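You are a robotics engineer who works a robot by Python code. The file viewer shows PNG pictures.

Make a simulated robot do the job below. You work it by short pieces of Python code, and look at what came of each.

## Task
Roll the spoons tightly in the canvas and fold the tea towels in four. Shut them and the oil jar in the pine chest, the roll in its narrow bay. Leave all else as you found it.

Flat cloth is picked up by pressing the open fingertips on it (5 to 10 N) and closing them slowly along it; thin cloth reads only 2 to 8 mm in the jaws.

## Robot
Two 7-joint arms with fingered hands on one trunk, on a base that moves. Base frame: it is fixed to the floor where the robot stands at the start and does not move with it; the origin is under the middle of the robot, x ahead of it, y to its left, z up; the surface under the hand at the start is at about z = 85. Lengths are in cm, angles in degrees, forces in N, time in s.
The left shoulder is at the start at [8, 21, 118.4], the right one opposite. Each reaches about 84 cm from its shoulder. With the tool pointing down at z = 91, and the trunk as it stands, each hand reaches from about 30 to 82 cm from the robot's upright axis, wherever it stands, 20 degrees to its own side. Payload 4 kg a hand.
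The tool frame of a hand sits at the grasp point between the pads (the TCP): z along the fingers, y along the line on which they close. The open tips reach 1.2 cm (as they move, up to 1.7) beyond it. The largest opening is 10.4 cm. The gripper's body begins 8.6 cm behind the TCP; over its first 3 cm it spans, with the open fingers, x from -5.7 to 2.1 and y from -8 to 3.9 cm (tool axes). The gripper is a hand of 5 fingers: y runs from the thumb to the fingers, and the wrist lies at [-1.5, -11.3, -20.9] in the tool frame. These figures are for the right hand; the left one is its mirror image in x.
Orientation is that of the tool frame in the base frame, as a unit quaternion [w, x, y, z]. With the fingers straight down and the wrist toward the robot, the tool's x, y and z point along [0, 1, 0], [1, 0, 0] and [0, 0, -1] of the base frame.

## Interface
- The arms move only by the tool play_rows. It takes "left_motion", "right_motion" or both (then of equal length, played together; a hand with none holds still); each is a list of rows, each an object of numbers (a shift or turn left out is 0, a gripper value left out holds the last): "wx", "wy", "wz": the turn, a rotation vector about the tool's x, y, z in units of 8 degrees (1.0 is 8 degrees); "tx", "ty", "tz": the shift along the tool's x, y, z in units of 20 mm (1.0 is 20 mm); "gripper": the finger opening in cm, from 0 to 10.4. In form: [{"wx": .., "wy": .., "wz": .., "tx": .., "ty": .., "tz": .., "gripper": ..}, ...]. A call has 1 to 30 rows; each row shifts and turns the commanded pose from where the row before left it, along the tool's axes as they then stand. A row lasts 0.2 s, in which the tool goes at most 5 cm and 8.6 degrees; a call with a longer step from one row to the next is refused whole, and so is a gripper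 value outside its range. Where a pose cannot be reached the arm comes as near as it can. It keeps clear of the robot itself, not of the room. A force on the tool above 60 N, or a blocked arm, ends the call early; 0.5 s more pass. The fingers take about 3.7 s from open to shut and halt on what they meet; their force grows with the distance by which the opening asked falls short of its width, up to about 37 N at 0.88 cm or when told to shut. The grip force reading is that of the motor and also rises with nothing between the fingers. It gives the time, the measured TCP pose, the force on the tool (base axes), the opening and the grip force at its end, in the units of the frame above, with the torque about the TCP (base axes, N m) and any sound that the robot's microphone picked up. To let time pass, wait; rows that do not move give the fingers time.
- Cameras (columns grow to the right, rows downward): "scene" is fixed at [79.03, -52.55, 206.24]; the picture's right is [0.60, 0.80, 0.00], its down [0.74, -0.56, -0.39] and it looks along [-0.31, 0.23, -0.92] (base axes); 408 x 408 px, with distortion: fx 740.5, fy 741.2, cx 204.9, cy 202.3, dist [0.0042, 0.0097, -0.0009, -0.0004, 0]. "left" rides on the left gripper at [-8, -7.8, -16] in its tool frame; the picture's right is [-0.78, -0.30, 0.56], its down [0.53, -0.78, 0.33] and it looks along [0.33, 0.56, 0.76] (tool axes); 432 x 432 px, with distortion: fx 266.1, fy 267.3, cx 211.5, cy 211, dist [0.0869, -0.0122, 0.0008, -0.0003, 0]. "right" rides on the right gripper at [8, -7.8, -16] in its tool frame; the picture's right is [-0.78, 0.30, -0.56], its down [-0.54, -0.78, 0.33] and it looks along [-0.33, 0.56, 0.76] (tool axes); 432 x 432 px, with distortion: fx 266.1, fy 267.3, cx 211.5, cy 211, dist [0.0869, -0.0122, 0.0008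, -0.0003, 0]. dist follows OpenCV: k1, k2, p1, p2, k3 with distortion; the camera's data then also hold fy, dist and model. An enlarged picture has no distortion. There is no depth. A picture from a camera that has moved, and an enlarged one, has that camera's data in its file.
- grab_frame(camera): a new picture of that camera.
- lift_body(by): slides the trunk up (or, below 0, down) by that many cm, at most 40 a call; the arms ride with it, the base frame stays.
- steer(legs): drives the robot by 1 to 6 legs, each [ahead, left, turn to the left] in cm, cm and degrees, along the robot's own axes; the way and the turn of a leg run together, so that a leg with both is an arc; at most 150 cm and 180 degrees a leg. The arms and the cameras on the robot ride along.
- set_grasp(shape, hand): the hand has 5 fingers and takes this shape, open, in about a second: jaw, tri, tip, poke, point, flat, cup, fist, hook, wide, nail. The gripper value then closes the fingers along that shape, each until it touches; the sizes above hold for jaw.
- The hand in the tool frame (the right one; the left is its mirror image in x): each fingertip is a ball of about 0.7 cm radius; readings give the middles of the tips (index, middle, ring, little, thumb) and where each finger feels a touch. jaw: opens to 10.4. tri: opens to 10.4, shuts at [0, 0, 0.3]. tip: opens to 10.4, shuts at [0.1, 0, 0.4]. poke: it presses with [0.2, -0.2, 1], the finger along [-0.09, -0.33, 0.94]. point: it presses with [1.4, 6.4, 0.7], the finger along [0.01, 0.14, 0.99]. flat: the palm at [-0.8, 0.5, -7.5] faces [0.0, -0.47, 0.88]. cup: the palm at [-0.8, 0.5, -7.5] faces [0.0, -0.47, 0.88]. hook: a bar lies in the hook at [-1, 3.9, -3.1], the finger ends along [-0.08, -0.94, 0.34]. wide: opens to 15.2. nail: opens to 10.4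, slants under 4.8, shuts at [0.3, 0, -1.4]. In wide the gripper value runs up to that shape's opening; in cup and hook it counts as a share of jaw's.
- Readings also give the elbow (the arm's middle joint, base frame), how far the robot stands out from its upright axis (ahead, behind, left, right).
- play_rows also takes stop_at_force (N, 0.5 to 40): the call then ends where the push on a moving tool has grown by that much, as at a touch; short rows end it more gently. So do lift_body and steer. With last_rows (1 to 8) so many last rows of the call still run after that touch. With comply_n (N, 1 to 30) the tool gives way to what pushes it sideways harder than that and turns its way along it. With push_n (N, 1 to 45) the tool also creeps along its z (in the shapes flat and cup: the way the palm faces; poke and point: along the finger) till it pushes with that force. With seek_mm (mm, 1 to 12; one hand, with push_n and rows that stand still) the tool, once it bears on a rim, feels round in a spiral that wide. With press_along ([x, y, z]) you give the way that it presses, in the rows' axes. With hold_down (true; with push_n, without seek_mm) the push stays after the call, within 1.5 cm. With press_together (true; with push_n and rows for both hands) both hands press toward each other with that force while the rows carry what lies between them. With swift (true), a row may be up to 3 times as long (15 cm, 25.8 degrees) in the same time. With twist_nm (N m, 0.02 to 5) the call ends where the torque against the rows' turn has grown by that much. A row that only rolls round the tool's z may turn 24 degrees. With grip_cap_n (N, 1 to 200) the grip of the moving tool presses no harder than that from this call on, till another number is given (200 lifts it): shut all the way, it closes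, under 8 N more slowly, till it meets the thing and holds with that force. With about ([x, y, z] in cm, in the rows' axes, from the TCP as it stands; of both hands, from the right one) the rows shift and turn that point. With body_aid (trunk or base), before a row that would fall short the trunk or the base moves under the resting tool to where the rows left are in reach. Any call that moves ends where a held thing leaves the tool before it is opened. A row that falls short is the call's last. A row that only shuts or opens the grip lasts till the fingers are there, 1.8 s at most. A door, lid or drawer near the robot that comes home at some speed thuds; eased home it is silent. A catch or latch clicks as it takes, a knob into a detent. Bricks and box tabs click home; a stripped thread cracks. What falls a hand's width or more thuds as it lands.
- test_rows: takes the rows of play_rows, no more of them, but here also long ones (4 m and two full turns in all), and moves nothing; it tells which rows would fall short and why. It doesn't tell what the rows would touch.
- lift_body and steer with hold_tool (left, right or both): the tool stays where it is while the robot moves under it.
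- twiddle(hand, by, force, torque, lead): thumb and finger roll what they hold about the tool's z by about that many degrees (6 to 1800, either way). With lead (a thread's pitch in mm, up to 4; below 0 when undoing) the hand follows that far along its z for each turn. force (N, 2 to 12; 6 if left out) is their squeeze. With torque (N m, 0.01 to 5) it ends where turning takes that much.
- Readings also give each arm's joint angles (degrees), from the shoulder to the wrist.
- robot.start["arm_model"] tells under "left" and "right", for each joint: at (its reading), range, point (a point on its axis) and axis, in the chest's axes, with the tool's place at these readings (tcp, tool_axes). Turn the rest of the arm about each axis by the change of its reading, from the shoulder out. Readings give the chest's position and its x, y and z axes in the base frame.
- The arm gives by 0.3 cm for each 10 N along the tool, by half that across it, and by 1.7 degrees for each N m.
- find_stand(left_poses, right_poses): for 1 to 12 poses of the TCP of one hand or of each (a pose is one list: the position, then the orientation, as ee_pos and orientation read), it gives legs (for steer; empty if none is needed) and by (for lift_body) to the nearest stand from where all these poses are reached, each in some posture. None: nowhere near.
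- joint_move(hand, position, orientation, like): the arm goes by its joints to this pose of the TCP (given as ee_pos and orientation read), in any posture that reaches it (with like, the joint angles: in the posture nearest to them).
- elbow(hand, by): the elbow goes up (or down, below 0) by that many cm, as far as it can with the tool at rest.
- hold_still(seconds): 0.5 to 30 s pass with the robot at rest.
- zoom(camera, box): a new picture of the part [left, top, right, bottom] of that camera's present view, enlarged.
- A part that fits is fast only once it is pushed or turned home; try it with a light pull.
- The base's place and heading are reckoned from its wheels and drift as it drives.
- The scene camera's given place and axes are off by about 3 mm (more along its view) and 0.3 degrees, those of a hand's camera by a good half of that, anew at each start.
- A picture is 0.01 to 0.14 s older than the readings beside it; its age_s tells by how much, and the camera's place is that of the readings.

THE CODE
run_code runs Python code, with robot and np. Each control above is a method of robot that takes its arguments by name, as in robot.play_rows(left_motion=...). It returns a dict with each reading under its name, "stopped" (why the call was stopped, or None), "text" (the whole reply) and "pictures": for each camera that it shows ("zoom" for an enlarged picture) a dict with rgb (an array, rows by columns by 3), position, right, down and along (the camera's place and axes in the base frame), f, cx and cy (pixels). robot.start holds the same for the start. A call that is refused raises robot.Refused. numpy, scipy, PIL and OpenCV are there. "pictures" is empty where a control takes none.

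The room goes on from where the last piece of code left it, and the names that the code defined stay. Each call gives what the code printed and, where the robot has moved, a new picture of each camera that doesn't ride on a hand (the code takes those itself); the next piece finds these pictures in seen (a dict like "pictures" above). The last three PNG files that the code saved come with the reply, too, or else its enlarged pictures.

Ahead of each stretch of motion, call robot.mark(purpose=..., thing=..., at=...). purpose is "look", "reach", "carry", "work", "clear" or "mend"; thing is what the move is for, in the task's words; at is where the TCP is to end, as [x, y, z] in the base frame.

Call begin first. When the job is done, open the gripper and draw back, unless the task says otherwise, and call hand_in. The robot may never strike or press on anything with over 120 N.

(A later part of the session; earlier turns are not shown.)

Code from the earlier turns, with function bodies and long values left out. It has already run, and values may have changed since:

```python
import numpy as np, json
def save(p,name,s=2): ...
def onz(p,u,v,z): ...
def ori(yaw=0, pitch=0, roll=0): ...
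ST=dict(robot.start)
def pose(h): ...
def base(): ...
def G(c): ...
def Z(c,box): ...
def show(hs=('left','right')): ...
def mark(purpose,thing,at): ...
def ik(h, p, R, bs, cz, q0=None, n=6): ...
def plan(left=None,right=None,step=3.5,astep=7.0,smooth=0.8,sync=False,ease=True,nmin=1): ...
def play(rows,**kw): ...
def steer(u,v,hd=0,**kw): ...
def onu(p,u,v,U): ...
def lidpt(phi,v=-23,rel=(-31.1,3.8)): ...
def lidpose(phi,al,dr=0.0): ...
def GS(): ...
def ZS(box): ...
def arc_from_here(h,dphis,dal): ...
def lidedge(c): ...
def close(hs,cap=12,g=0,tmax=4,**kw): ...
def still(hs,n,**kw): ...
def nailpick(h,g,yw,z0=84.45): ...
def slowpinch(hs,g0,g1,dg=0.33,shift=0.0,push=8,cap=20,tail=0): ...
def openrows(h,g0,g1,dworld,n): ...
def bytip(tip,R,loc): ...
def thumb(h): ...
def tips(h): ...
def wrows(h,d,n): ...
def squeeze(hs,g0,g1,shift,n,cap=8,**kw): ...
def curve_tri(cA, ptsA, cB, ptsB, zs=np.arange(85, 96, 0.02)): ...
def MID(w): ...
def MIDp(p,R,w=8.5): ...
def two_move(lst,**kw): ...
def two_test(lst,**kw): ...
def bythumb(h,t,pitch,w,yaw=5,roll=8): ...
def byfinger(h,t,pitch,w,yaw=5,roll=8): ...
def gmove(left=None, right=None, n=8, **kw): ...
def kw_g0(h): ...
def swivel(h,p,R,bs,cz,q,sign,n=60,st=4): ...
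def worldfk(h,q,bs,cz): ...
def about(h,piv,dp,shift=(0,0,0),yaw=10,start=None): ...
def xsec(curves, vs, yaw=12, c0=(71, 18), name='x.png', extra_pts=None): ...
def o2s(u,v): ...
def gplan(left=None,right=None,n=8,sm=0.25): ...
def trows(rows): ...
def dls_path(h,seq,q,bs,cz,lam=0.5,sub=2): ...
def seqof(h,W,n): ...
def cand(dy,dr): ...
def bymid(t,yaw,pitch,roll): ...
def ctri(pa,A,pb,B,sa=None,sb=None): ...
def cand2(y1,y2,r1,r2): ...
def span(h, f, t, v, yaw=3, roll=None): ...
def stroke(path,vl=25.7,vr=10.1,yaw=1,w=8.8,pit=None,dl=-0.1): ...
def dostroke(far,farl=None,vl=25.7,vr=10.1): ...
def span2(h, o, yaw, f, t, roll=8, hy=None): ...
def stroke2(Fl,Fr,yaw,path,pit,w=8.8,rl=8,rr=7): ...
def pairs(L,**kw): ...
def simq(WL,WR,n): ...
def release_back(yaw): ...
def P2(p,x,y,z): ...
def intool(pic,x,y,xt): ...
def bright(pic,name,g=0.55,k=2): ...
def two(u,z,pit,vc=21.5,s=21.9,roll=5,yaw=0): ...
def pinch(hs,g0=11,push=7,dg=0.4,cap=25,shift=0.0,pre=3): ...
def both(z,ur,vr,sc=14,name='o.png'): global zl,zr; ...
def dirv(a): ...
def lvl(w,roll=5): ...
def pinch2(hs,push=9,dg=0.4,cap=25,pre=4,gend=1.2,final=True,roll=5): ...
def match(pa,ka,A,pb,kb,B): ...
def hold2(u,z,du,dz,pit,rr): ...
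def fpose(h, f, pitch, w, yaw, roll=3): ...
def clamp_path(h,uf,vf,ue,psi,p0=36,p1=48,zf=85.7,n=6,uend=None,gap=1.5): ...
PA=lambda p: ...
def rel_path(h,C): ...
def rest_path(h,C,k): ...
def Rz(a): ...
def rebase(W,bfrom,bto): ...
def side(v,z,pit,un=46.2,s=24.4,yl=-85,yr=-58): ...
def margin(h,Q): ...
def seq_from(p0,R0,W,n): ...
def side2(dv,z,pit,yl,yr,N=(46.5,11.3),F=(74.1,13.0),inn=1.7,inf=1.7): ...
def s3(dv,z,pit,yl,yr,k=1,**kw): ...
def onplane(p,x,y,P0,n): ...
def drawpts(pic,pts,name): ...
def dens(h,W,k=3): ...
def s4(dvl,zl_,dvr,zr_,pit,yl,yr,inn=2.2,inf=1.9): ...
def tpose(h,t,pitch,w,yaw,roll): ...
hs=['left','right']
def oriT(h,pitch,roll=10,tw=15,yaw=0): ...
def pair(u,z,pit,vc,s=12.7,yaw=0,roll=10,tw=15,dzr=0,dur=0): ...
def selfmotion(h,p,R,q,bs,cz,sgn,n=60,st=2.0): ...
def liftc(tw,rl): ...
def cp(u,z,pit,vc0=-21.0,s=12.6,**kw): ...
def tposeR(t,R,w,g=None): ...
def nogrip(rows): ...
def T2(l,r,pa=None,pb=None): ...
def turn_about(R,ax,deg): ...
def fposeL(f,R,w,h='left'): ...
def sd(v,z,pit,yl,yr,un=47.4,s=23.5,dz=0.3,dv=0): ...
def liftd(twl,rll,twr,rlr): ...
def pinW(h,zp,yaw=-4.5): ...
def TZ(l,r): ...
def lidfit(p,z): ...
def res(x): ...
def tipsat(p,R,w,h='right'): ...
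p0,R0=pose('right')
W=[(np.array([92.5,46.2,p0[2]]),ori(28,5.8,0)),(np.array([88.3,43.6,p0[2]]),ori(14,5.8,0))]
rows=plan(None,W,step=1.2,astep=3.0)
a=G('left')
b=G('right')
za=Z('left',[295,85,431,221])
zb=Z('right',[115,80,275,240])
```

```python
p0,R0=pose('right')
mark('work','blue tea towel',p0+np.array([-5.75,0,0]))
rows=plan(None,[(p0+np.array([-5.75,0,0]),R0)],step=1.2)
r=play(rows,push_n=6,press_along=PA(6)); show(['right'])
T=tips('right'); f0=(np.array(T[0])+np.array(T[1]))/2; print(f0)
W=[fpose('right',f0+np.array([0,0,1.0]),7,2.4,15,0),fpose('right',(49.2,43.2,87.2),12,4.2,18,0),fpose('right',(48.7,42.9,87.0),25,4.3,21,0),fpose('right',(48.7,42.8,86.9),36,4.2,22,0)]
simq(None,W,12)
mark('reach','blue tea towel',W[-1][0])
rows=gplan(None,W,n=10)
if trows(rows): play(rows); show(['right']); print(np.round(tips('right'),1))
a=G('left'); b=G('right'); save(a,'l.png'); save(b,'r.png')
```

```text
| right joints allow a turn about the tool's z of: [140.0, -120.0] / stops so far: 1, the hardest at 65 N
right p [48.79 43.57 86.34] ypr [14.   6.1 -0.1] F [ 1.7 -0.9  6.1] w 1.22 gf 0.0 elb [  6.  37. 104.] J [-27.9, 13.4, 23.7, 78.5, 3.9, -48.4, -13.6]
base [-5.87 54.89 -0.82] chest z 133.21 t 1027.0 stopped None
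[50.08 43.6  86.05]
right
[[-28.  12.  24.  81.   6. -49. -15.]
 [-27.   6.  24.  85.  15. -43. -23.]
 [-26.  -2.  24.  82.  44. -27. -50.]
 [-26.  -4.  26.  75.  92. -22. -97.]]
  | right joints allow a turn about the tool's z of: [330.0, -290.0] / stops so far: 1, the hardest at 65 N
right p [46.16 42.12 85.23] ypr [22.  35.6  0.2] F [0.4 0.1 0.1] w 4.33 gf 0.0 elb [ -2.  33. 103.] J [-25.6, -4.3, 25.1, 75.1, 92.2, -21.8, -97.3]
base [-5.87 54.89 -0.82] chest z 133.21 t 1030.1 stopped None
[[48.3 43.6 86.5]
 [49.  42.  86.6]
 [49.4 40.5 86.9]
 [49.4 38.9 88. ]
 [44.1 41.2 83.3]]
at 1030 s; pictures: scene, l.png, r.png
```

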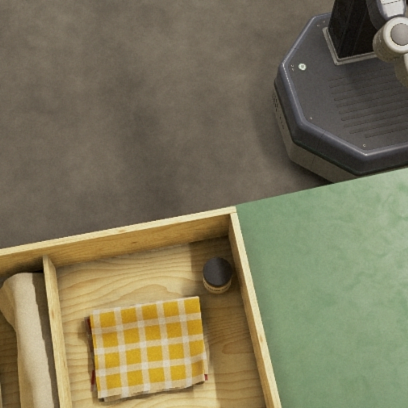

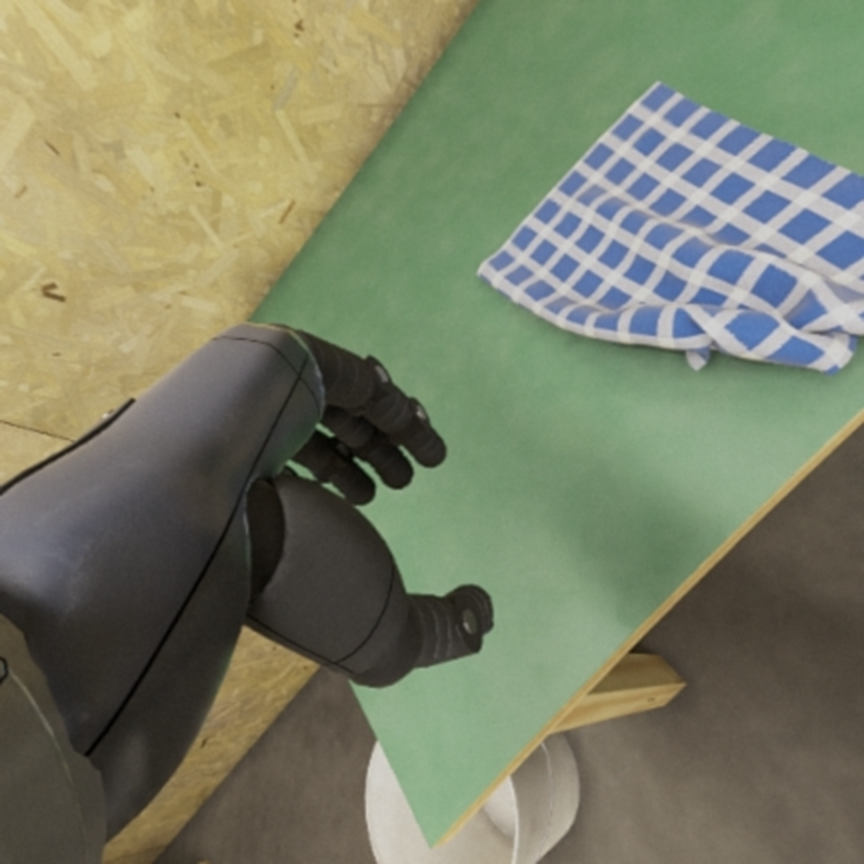

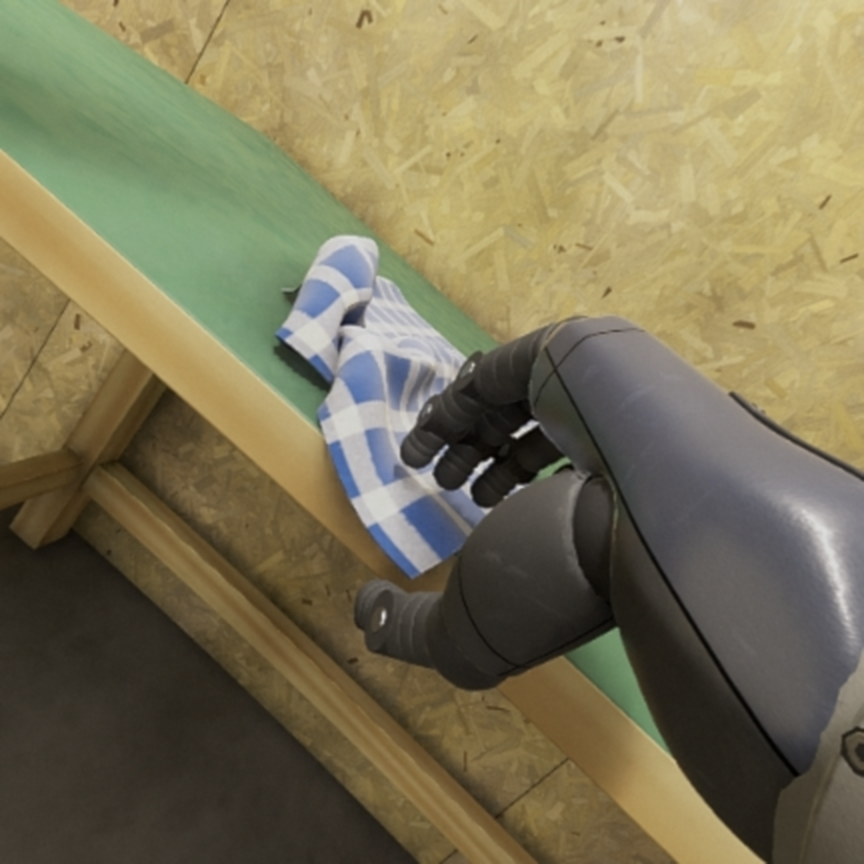

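```python
print('edge', onz(b,0,150/2,85).round(2), onz(b,318/2,425/2,85).round(2), onz(b,570/2,660/2,85).round(2))
for z in (85.3,85,84.6,84.2): print(z,'C',onz(b,413/2,578/2,z).round(2),'stripe',onz(b,358/2,515/2,z).round(2))
zb=Z('right',[140,180,280,320]); save(zb,'zb.png')
```

```text
edge [47.84 63.07 85.  ] [47.88 47.24 85.  ] [47.23 34.37 85.  ]
85.3 C [43.5  41.16 85.3 ] stripe [44.13 43.71 85.3 ]
85 C [44.02 41.07 85.  ] stripe [44.67 43.72 85.  ]
84.6 C [44.71 40.96 84.6 ] stripe [45.39 43.72 84.6 ]
84.2 C [45.4  40.84 84.2 ] stripe [46.11 43.73 84.2 ]
at 1030 s; pictures: zb.png
```

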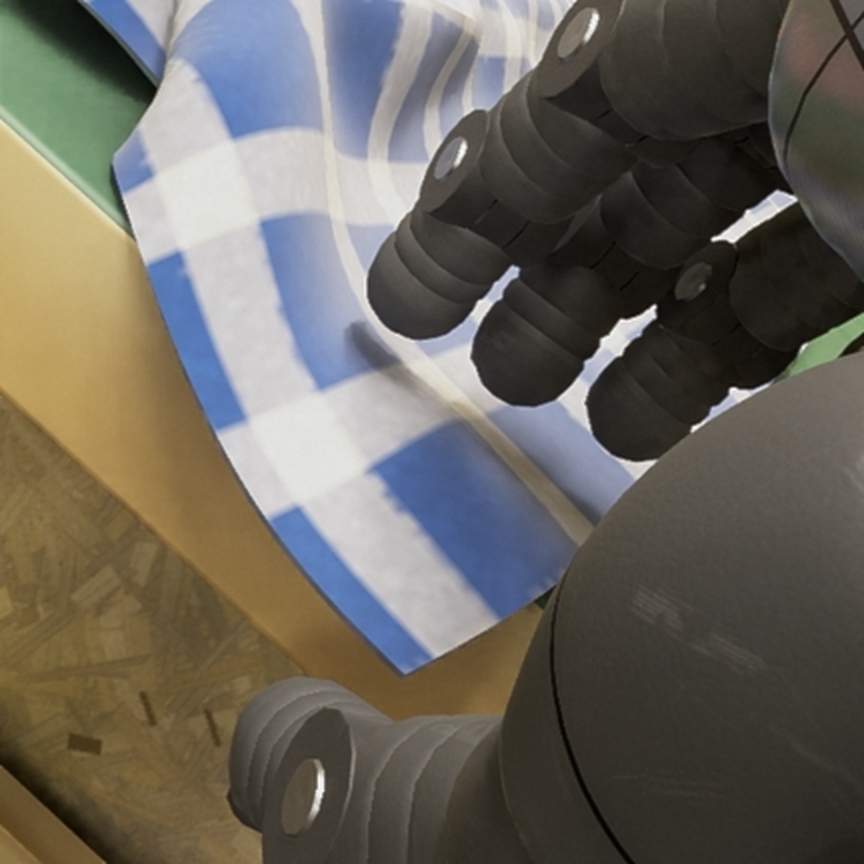

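```python
for z in (85.3,85.7,86.1):
    print(z,'stripe2 x stripeA',onz(zb,415/2,375/2,z).round(2),'side end',onz(zb,585/2,535/2,z).round(2),'s1xA',onz(zb,310/2,440/2,z-0.8).round(2))
za=Z('left',[350,110,431,191]); save(za,'za.png')
s=ZS([330,120,408,220]); save(s,'s.png')
```

```text
85.3 stripe2 x stripeA [49.47 42.91 85.3 ] side end [49.19 39.82 85.3 ] s1xA [47.54 43.41 84.5 ]
85.7 stripe2 x stripeA [48.5  42.94 85.7 ] side end [48.23 40.   85.7 ] s1xA [46.73 43.42 84.9 ]
86.1 stripe2 x stripeA [47.53 42.97 86.1 ] side end [47.28 40.18 86.1 ] s1xA [45.93 43.43 85.3 ]
at 1030 s; pictures: za.png, s.png
```

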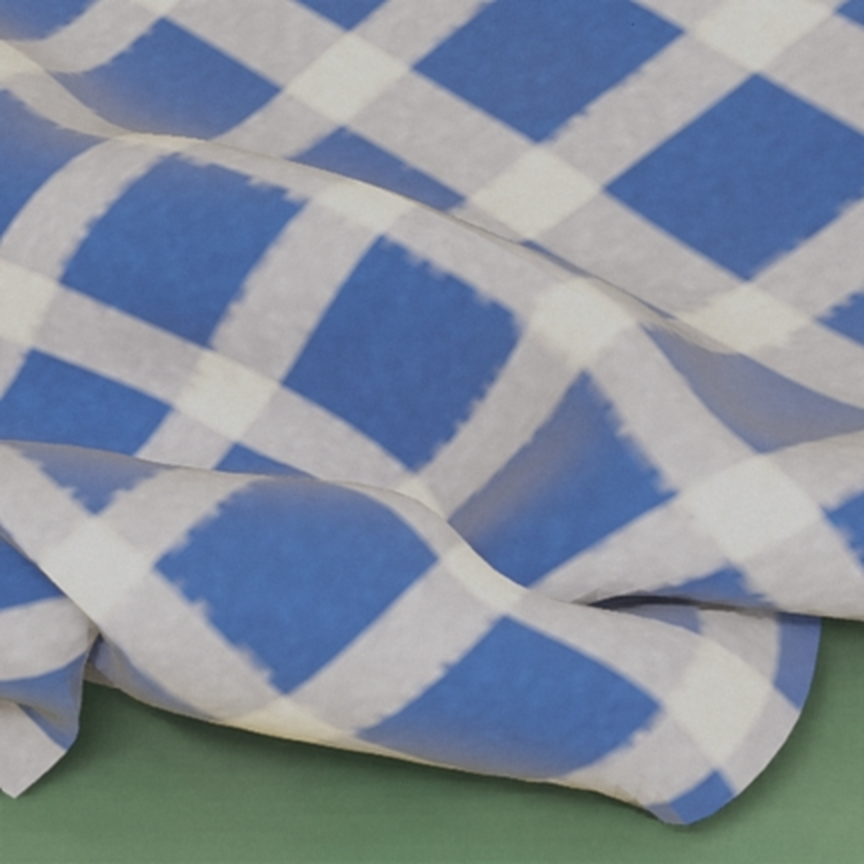

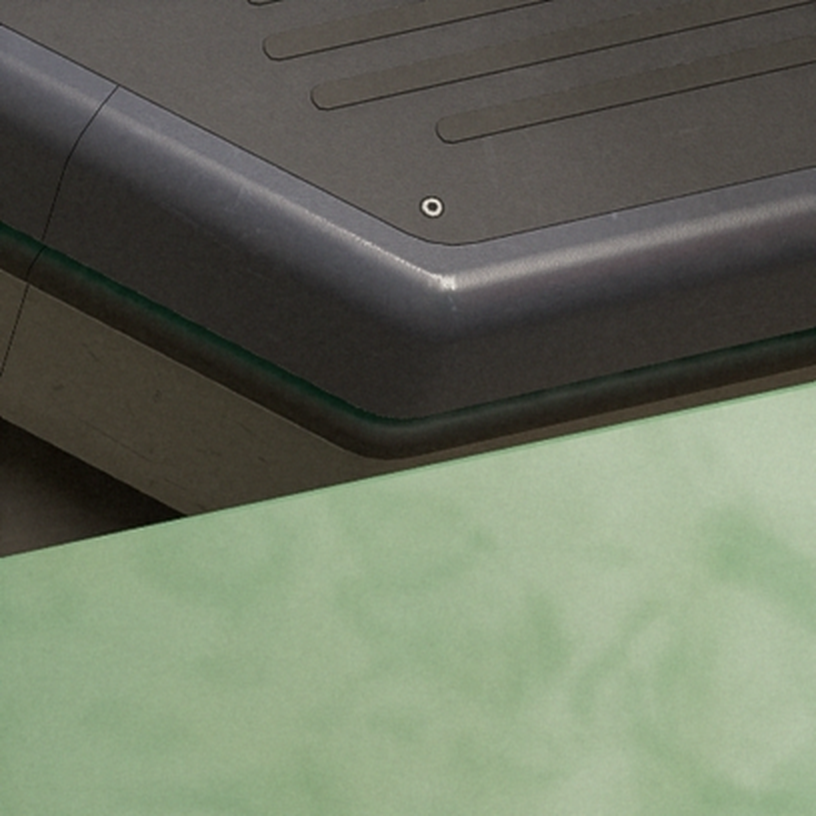

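```python
g0=fpose('right',(48.0,42.9,86.1),36,2.7,22,0)
rows=gplan(None,[g0],n=4)
r=play(rows,stop_at_force=7); show(['right'])
r=still('right',3,push_n=4,press_along=PA(36)); show(['right']); T=tips('right'); print(np.round(T,1))
zf=(T[0][2]+T[1][2])/2
W=[fpose('right',(47.8,42.9,zf),39,1.9,22,0),fpose('right',(47.6,42.9,zf),42,1.2,22,0)]
mark('work','blue tea towel',W[-1][0])
r=play(gplan(None,W,n=5),push_n=4,press_along=PA(40)); show(['right']); print(np.round(tips('right'),1))
zb=Z('right',[140,180,280,320]); save(zb,'zb.png')
```

```text
| right joints allow a turn about the tool's z of: [20.0, -290.0] / stops so far: 1, the hardest at 65 N
right p [46.1  42.45 85.17] ypr [22.1 36.  -0.3] F [-1.4 -0.2  1.8] w 3.03 gf 15.4 elb [ -2.  33. 104.] J [-25.8, -4.5, 24.4, 75.0, 94.4, -21.0, -99.5]
base [-5.87 54.89 -0.82] chest z 133.21 t 1031.4 stopped None
  | right joints allow a turn about the tool's z of: [20.0, -290.0] / stops so far: 1, the hardest at 65 N / stopped in row 3 (right hand): the held thing left the tool; the commanded pose is now the measured one
right p [46.1  42.49 85.05] ypr [22.1 35.9 -0.2] F [-0.  -1.7 -0.5] w 2.71 gf 0.1 elb [ -2.  33. 103.] J [-25.8, -4.4, 24.3, 74.7, 94.9, -20.9, -100.0]
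base [-5.87 54.89 -0.82] chest z 133.2 t 1033.0 stopped stopped in row 3 (right hand): the held thing left the tool; the commanded pose is now the measured one
[[47.8 43.8 86.1]
 [48.3 42.2 85.9]
 [48.7 40.6 86.2]
 [48.9 38.9 87.4]
 [44.7 41.9 83.6]]
  | right joints allow a turn about the tool's z of: [10.0, -290.0] / stops so far: 1, the hardest at 65 N
right p [46.43 42.66 85.17] ypr [22.  42.1  0.1] F [ 0.4 -1.8  2.6] w 1.31 gf 0.1 elb [ -2.  33. 103.] J [-22.9, -3.9, 22.3, 69.9, 118.6, -25.4, -123.8]
base [-5.87 54.89 -0.82] chest z 133.21 t 1034.5 stopped None
[[47.4 43.7 85.8]
 [48.1 42.1 85.8]
 [48.3 40.6 86. ]
 [48.3 38.8 87.2]
 [45.6 42.3 84.1]]
at 1035 s; pictures: scene, zb.png
```

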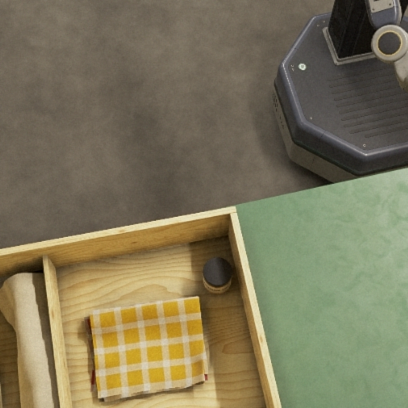

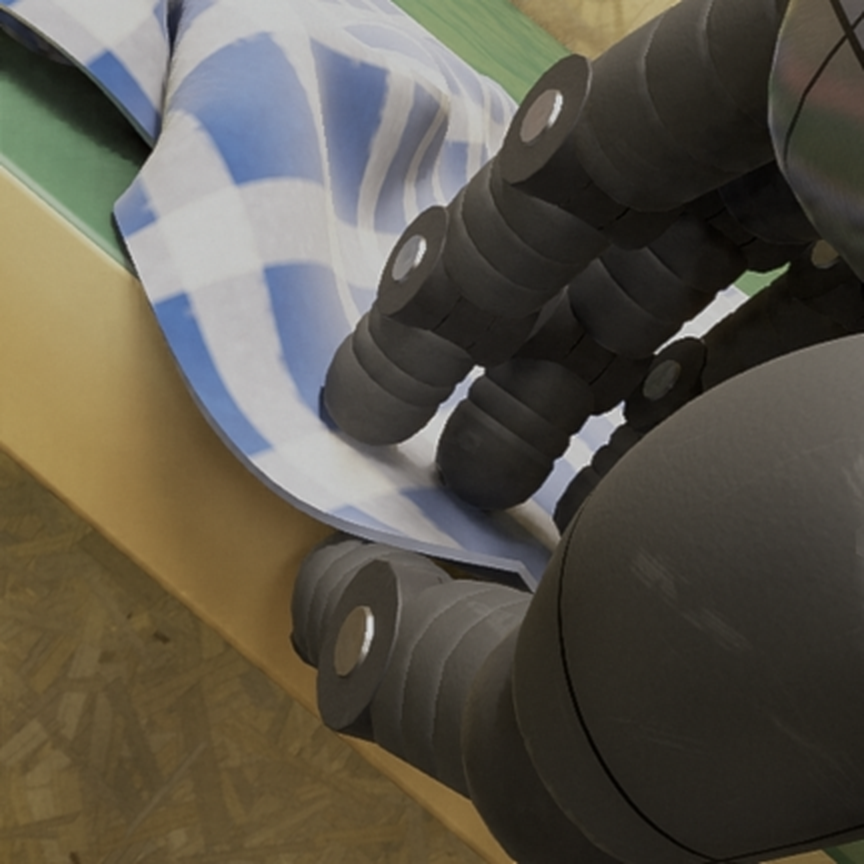

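```python
W=[fpose('right',(47.55,42.9,85.85),44,0.55,22,0)]
r=play(gplan(None,W,n=3),grip_cap_n=15); r=close('right',15,0,0); show(['right']); print(np.round(tips('right'),1))
zb=Z('right',[140,180,280,320]); save(zb,'zb.png')
```

```text
| right joints allow a turn about the tool's z of: [20.0, -300.0] / stops so far: 1, the hardest at 65 N
  | right joints allow a turn about the tool's z of: [20.0, -300.0] / stops so far: 1, the hardest at 65 N
right p [46.49 42.81 85.49] ypr [22.3 44.1 -0.2] F [ 0.8 -0.8  3.5] w 0.43 gf 15.2 elb [ -2.  33. 103.] J [-22.2, -3.9, 21.6, 68.9, 123.8, -26.9, -129.1]
base [-5.87 54.89 -0.82] chest z 133.21 t 1036.5 stopped None
[[47.1 43.7 85.8]
 [47.7 42.1 85.9]
 [47.9 40.5 85.7]
 [47.8 38.7 86.8]
 [46.2 42.8 85.1]]
at 1037 s; pictures: scene, zb.png
```

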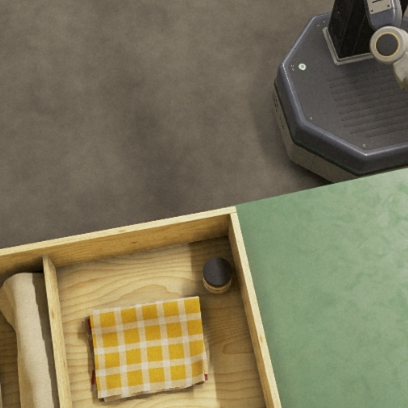

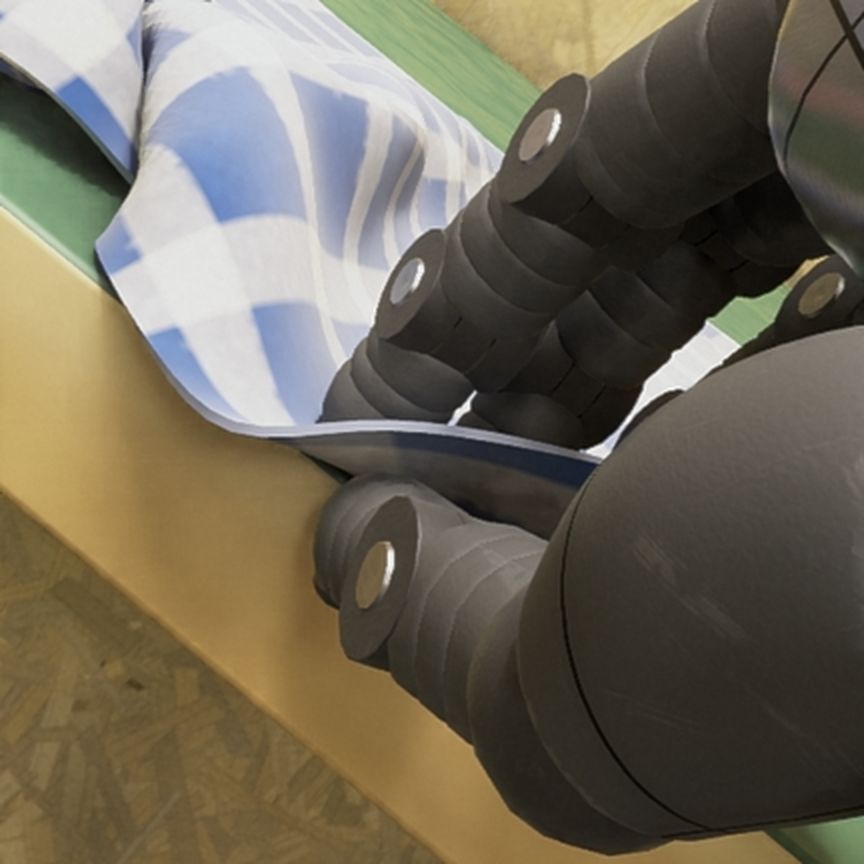

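```python
W=[(np.array([45.9,42.7,88.5]),ori(21,39,0)),(np.array([46.5,42.5,94]),ori(19,28,0)),(np.array([48,42,103]),ori(16,16,0)),(np.array([49,41.5,112]),ori(14,10,0))]
simq(None,[(w[0],w[1],0) for w in W],12)
mark('carry','blue tea towel',W[-1][0])
rows=plan(None,W,step=3.0,astep=5)
if trows(rows): play(rows); show(['right'])
a=G('left'); b=G('right'); save(a,'l.png'); save(b,'r.png')
```

```text
right
[[-28.  -7.  25.  81.  95. -18. -97.]
 [-27.  -3.  24.  96.  30. -33. -32.]
 [-25.  16.  24. 104.   9. -68. -17.]
 [-22.  35.  22. 104.  -1. -92. -16.]]
  | right joints allow a turn about the tool's z of: [190.0, -190.0] / stops so far: 1, the hardest at 65 N
right p [ 49.06  41.45 111.86] ypr [14.1  9.8  0.2] F [-0.4  0.2  0.9] w 0.24 gf 14.9 elb [ 16.  40. 108.] J [-22.9, 35.0, 22.7, 105.1, -0.8, -92.1, -16.6]
base [-5.87 54.89 -0.82] chest z 133.24 t 1039.4 stopped None
at 1040 s; pictures: scene, l.png, r.png
```

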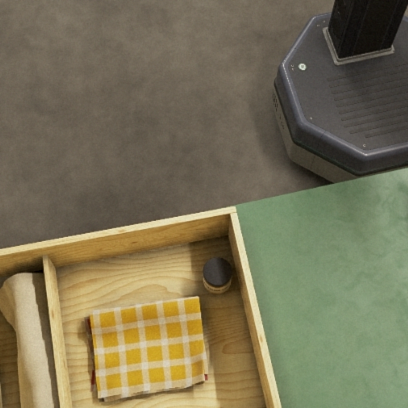

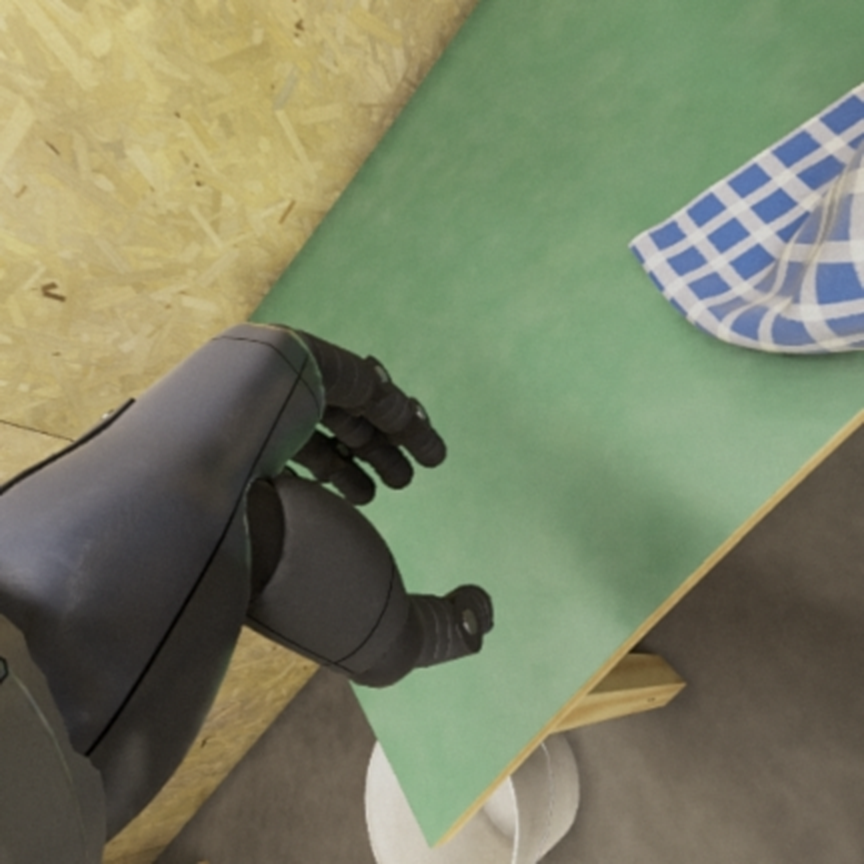

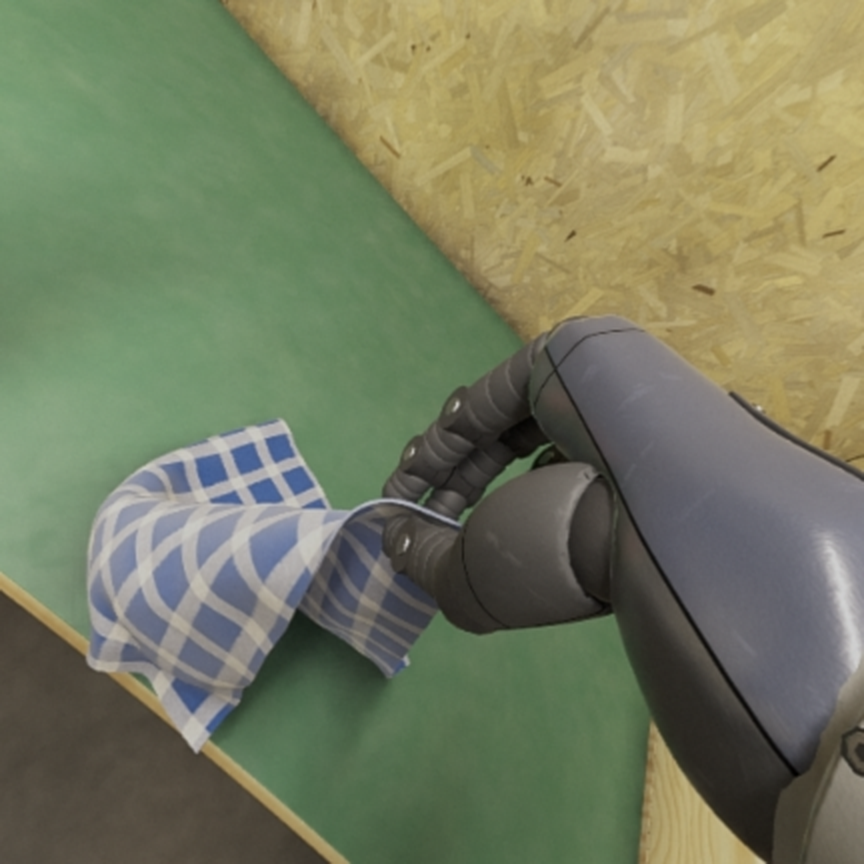

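```python
zb=Z('right',[20,230,190,400]); save(zb,'zb.png')
za=Z('left',[310,40,431,200]); save(za,'za.png')
both(85.5,(38,75),(30,62),20,'both.png')
for z in (85.3,86.3,87.3): print(z,'D',onz(b,198/2,750/2,z).round(1),'hem',onz(b,243/2,695/2,z).round(1),'side',onz(b,150/2,682/2,z).round(1),onz(b,90/2,665/2,z).round(1))
```

```text
85.3 D [46.2 36.9 85.3] hem [50.  36.4 85.3] side [47.4 42.  85.3] [46.3 45.5 85.3]
86.3 D [46.  37.1 86.3] hem [49.7 36.7 86.3] side [47.1 42.1 86.3] [46.1 45.5 86.3]
87.3 D [45.7 37.4 87.3] hem [49.4 36.9 87.3] side [46.9 42.2 87.3] [45.8 45.5 87.3]
at 1041 s; pictures: zb.png, za.png, both.png
```

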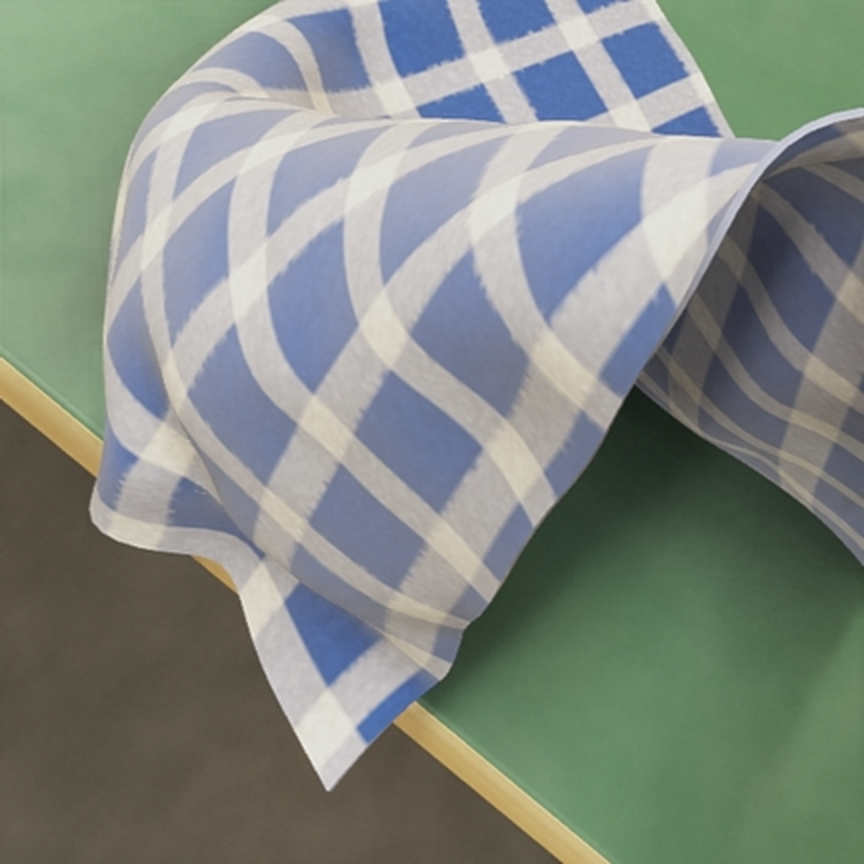

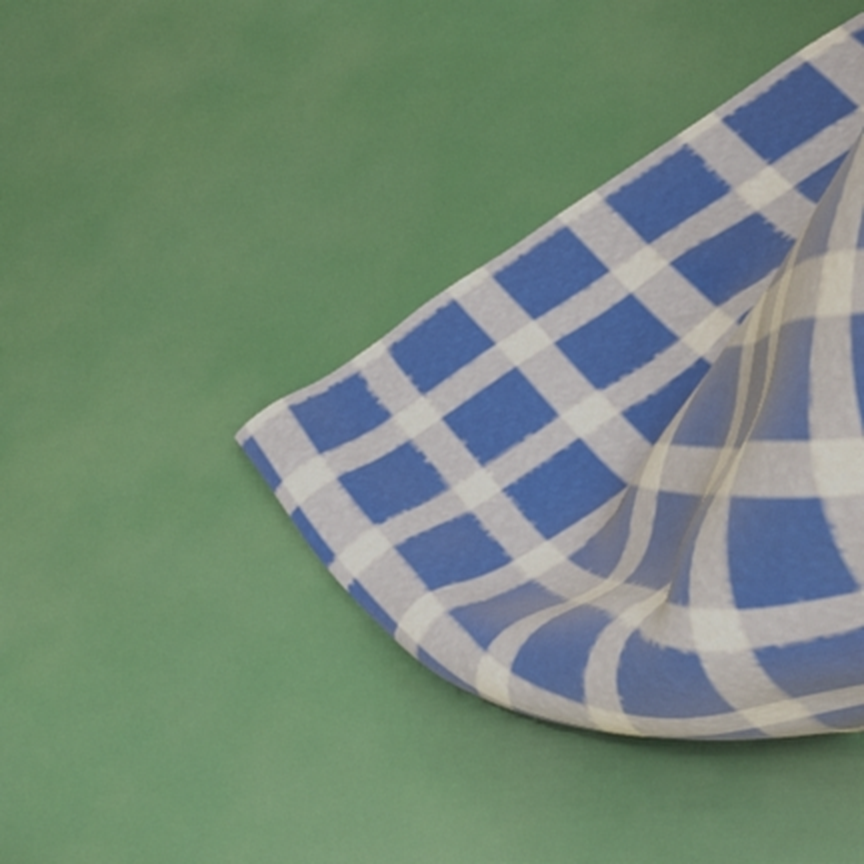

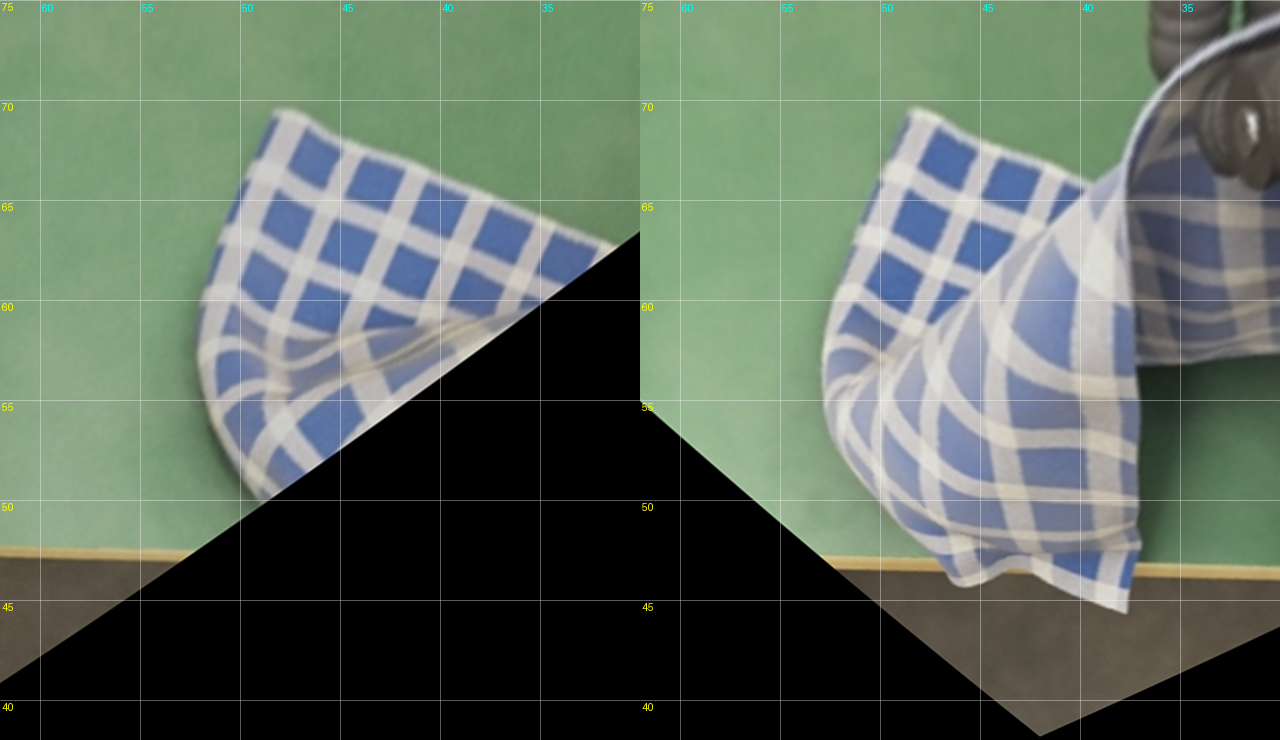

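```python
bs=base(); cz=ST['chest position'][2]
for v in (33,37):
  for pit,w,yaw in ((6,1.5,10),(6,1.5,-15),(36,4,-22),(44,0.5,-22),(44,0.5,-32)):
    g=fpose('left',(48,v,86),pit,w,yaw,0)
    print(v,pit,yaw,ik('left',g[0],g[1],bs,cz,[40,30,-57,80,30,-40,10]),ik('left',g[0],g[1],(-3,55,-28),cz,[40,30,-57,80,30,-40,10]))
W=[(np.array([56,34,108.]),ori(8,12,0)),(np.array([60.5,25,101.]),ori(2,14,0)),(np.array([56,16,96.]),ori(0,16,0)),(np.array([48.5,11.5,94.]),ori(0,20,0))]
simq(None,[(w[0],w[1],0) for w in W],12)
```

```text
33 6 10 (np.float64(0.59), array([-52.,  62., -68.,   5.,  16., -55.,  94.]), array([ 20.,  56., 118.])) (np.float64(0.0), array([ -6.,  39., -60.,  56., -10., -84.,  97.]), array([ 30.,  61., 109.]))
33 6 -15 (np.float64(0.0), array([-33.,  52., -61.,  33.,   4., -49.,  71.]), array([ 22.,  65., 114.])) (np.float64(0.0), array([  9.,  28., -61.,  71., -16., -67.,  70.]), array([ 27.,  67., 106.]))
33 36 -22 (np.float64(0.0), array([-40.,  31., -31.,  36., 100.,  37., -69.]), array([ 13.,  68., 107.])) (np.float64(0.0), array([ 24.,  21., -91.,  65., -61., -59., 108.]), array([ 25.,  71., 105.]))
33 44 -22 (np.float64(0.0), array([-45.,  33., -25.,  26.,  80.,  41., -50.]), array([ 13.,  66., 107.])) (np.float64(0.0), array([ 19.,  27., -97.,  59., -62., -67., 120.]), array([ 28.,  70., 107.]))
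33 44 -32 (np.float64(0.0), array([-35.,  30., -31.,  32.,  67.,  30., -42.]), array([ 14.,  69., 106.])) (np.float64(0.0), array([  31.,   30., -110.,   63.,  -66.,  -58.,  123.]), array([ 29.,  73., 108.]))
37 6 10 (np.float64(0.0), array([-39.,  55., -63.,  25.,   5., -64.,  93.]), array([ 22.,  62., 115.])) (np.float64(0.0), array([  3.,  32., -60.,  66., -16., -85.,  93.]), array([ 28.,  65., 107.]))
37 6 -15 (np.float64(0.0), array([-23.,  46., -60.,  45.,  -1., -52.,  67.]), array([ 22.,  69., 112.])) (np.float64(0.0), array([ 19.,  20., -62.,  78., -19., -65.,  63.]), array([ 24.,  70., 105.]))
37 36 -22 (np.float64(0.0), array([-16.,  36., -82.,  46., -52., -47., 115.]), array([ 19.,  73., 109.])) (np.float64(0.0), array([ 25.,  -3., -55.,  72., -91., -35., 101.]), array([ 11.,  72., 103.]))
37 44 -22 (np.float64(0.0), array([-34.,  26., -34.,  38.,  82.,  39., -54.]), array([ 12.,  70., 106.])) (np.float64(0.0), array([  35.,    0.,  -68.,   66., -105.,  -40.,  117.]), array([ 13.,  72., 103.]))
37 44 -32 (np.float64(0.0), array([-25.,  23., -36.,  42.,  64.,  27., -42.]), array([ 12.,  73., 105.])) (np.float64(0.0), array([ 55., -11., -64.,  69.,  19.,  19., -27.]), array([  7.,  69., 104.]))
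right
[[-14.  38.  27.  89.   1. -77. -23.]
 [ -4.  39.  30.  70.   6. -60. -32.]
 [  6.  33.  34.  69.  18. -57. -47.]
 [ 11.  23.  38.  77.  33. -61. -61.]]
at 1041 s; pictures: none, as the robot has not moved
```

```python
W=[(np.array([56,35,108.5]),ori(10,12,0)),(np.array([60.5,26,101.5]),ori(6,14,0)),(np.array([56.5,17,97.]),ori(6,16,0)),(np.array([49,13,95.]),ori(8,20,0))]
mark('work','blue tea towel',W[-1][0])
rows=plan(None,W,step=2.6,astep=5)
if trows(rows): play(rows); show(['right'])
robot.hold_still(seconds=0.5)
a=G('left'); b=G('right'); save(a,'l.png'); save(b,'r.png')
both(85.5,(38,88),(5,62),14,'both.png')
```

```text
| right joints allow a turn about the tool's z of: [220.0, -130.0] / stops so far: 1, the hardest at 65 N
right p [48.91 12.95 95.04] ypr [ 7.7 20.1  0. ] F [0.2 0.6 1.4] w 0.23 gf 15.3 elb [ 13.  32. 105.] J [13.4, 25.0, 37.4, 76.8, 35.6, -68.1, -65.7]
base [-5.87 54.89 -0.82] chest z 133.25 t 1044.9 stopped None
at 1046 s; pictures: scene, l.png, r.png, both.png
```

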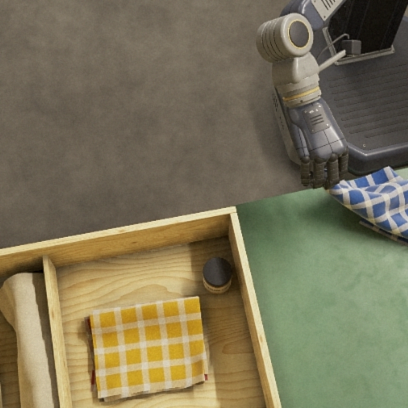

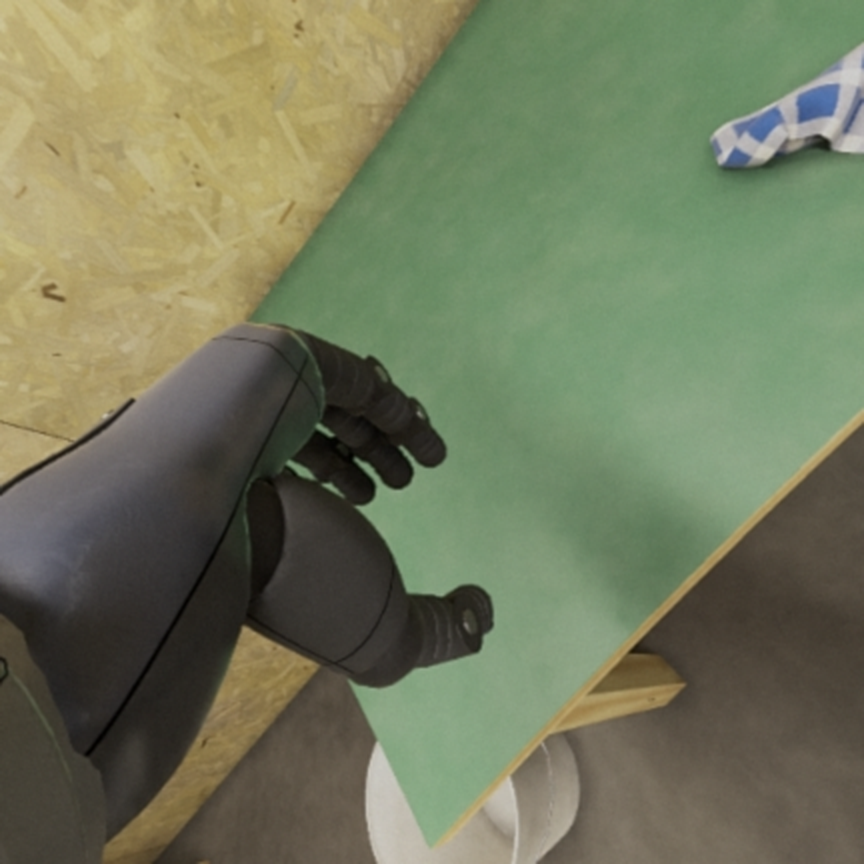

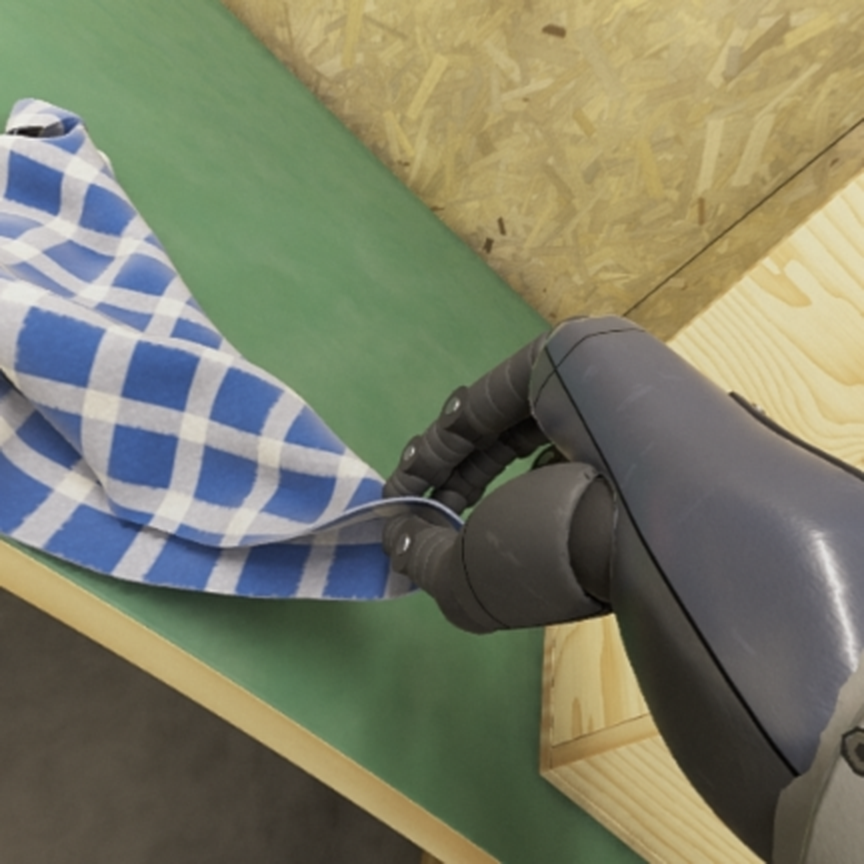

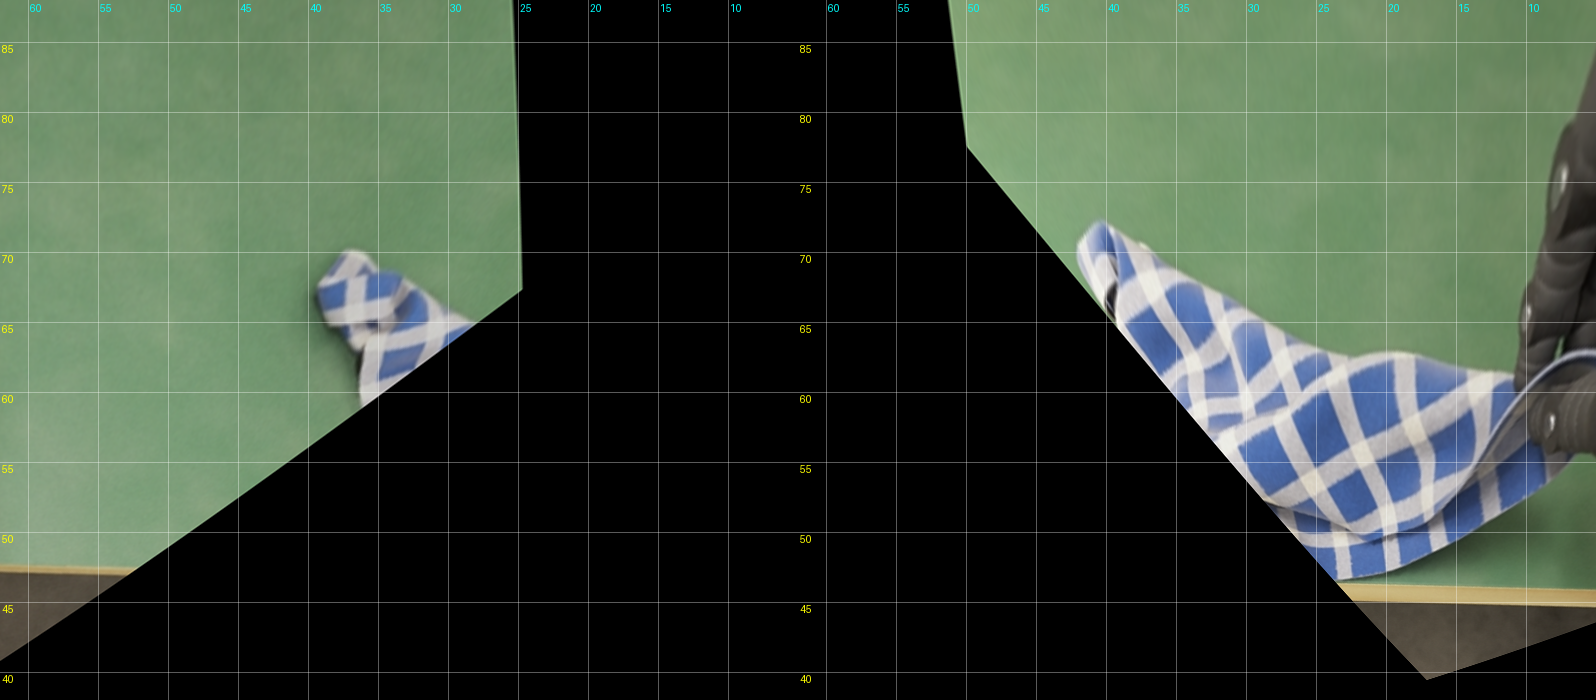

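```python
W=[(np.array([46,48,107.]),ori(-42,3,0))]
simq([(w[0],w[1],0) for w in W],None,4)
mark('reach','blue tea towel',W[-1][0])
rows=plan(W,None)
if trows(rows): play(rows); show(['left'])
a=G('left'); b=G('right'); save(a,'l.png')
s=ZS([310,150,408,260]); save(s,'s.png')
both(86,(38,78),(5,52),16,'both.png')
```

```text
left
[[ 12.  57. -64.  88.  40. -72.  19.]]
  | left joints allow a turn about the tool's z of: [120.0, -150.0] / stops so far: 1, the hardest at 65 N
left p [ 46.    48.11 106.93] ypr [-42.1   3.1   0.2] F [-0.   0.9  1.5] w 4.47 gf 0.0 elb [ 26.  83. 116.] J [13.0, 56.1, -64.5, 88.9, 39.4, -72.3, 19.5]
base [-5.87 54.89 -0.82] chest z 133.25 t 1048.7 stopped None
at 1049 s; pictures: scene, l.png, s.png, both.png
```

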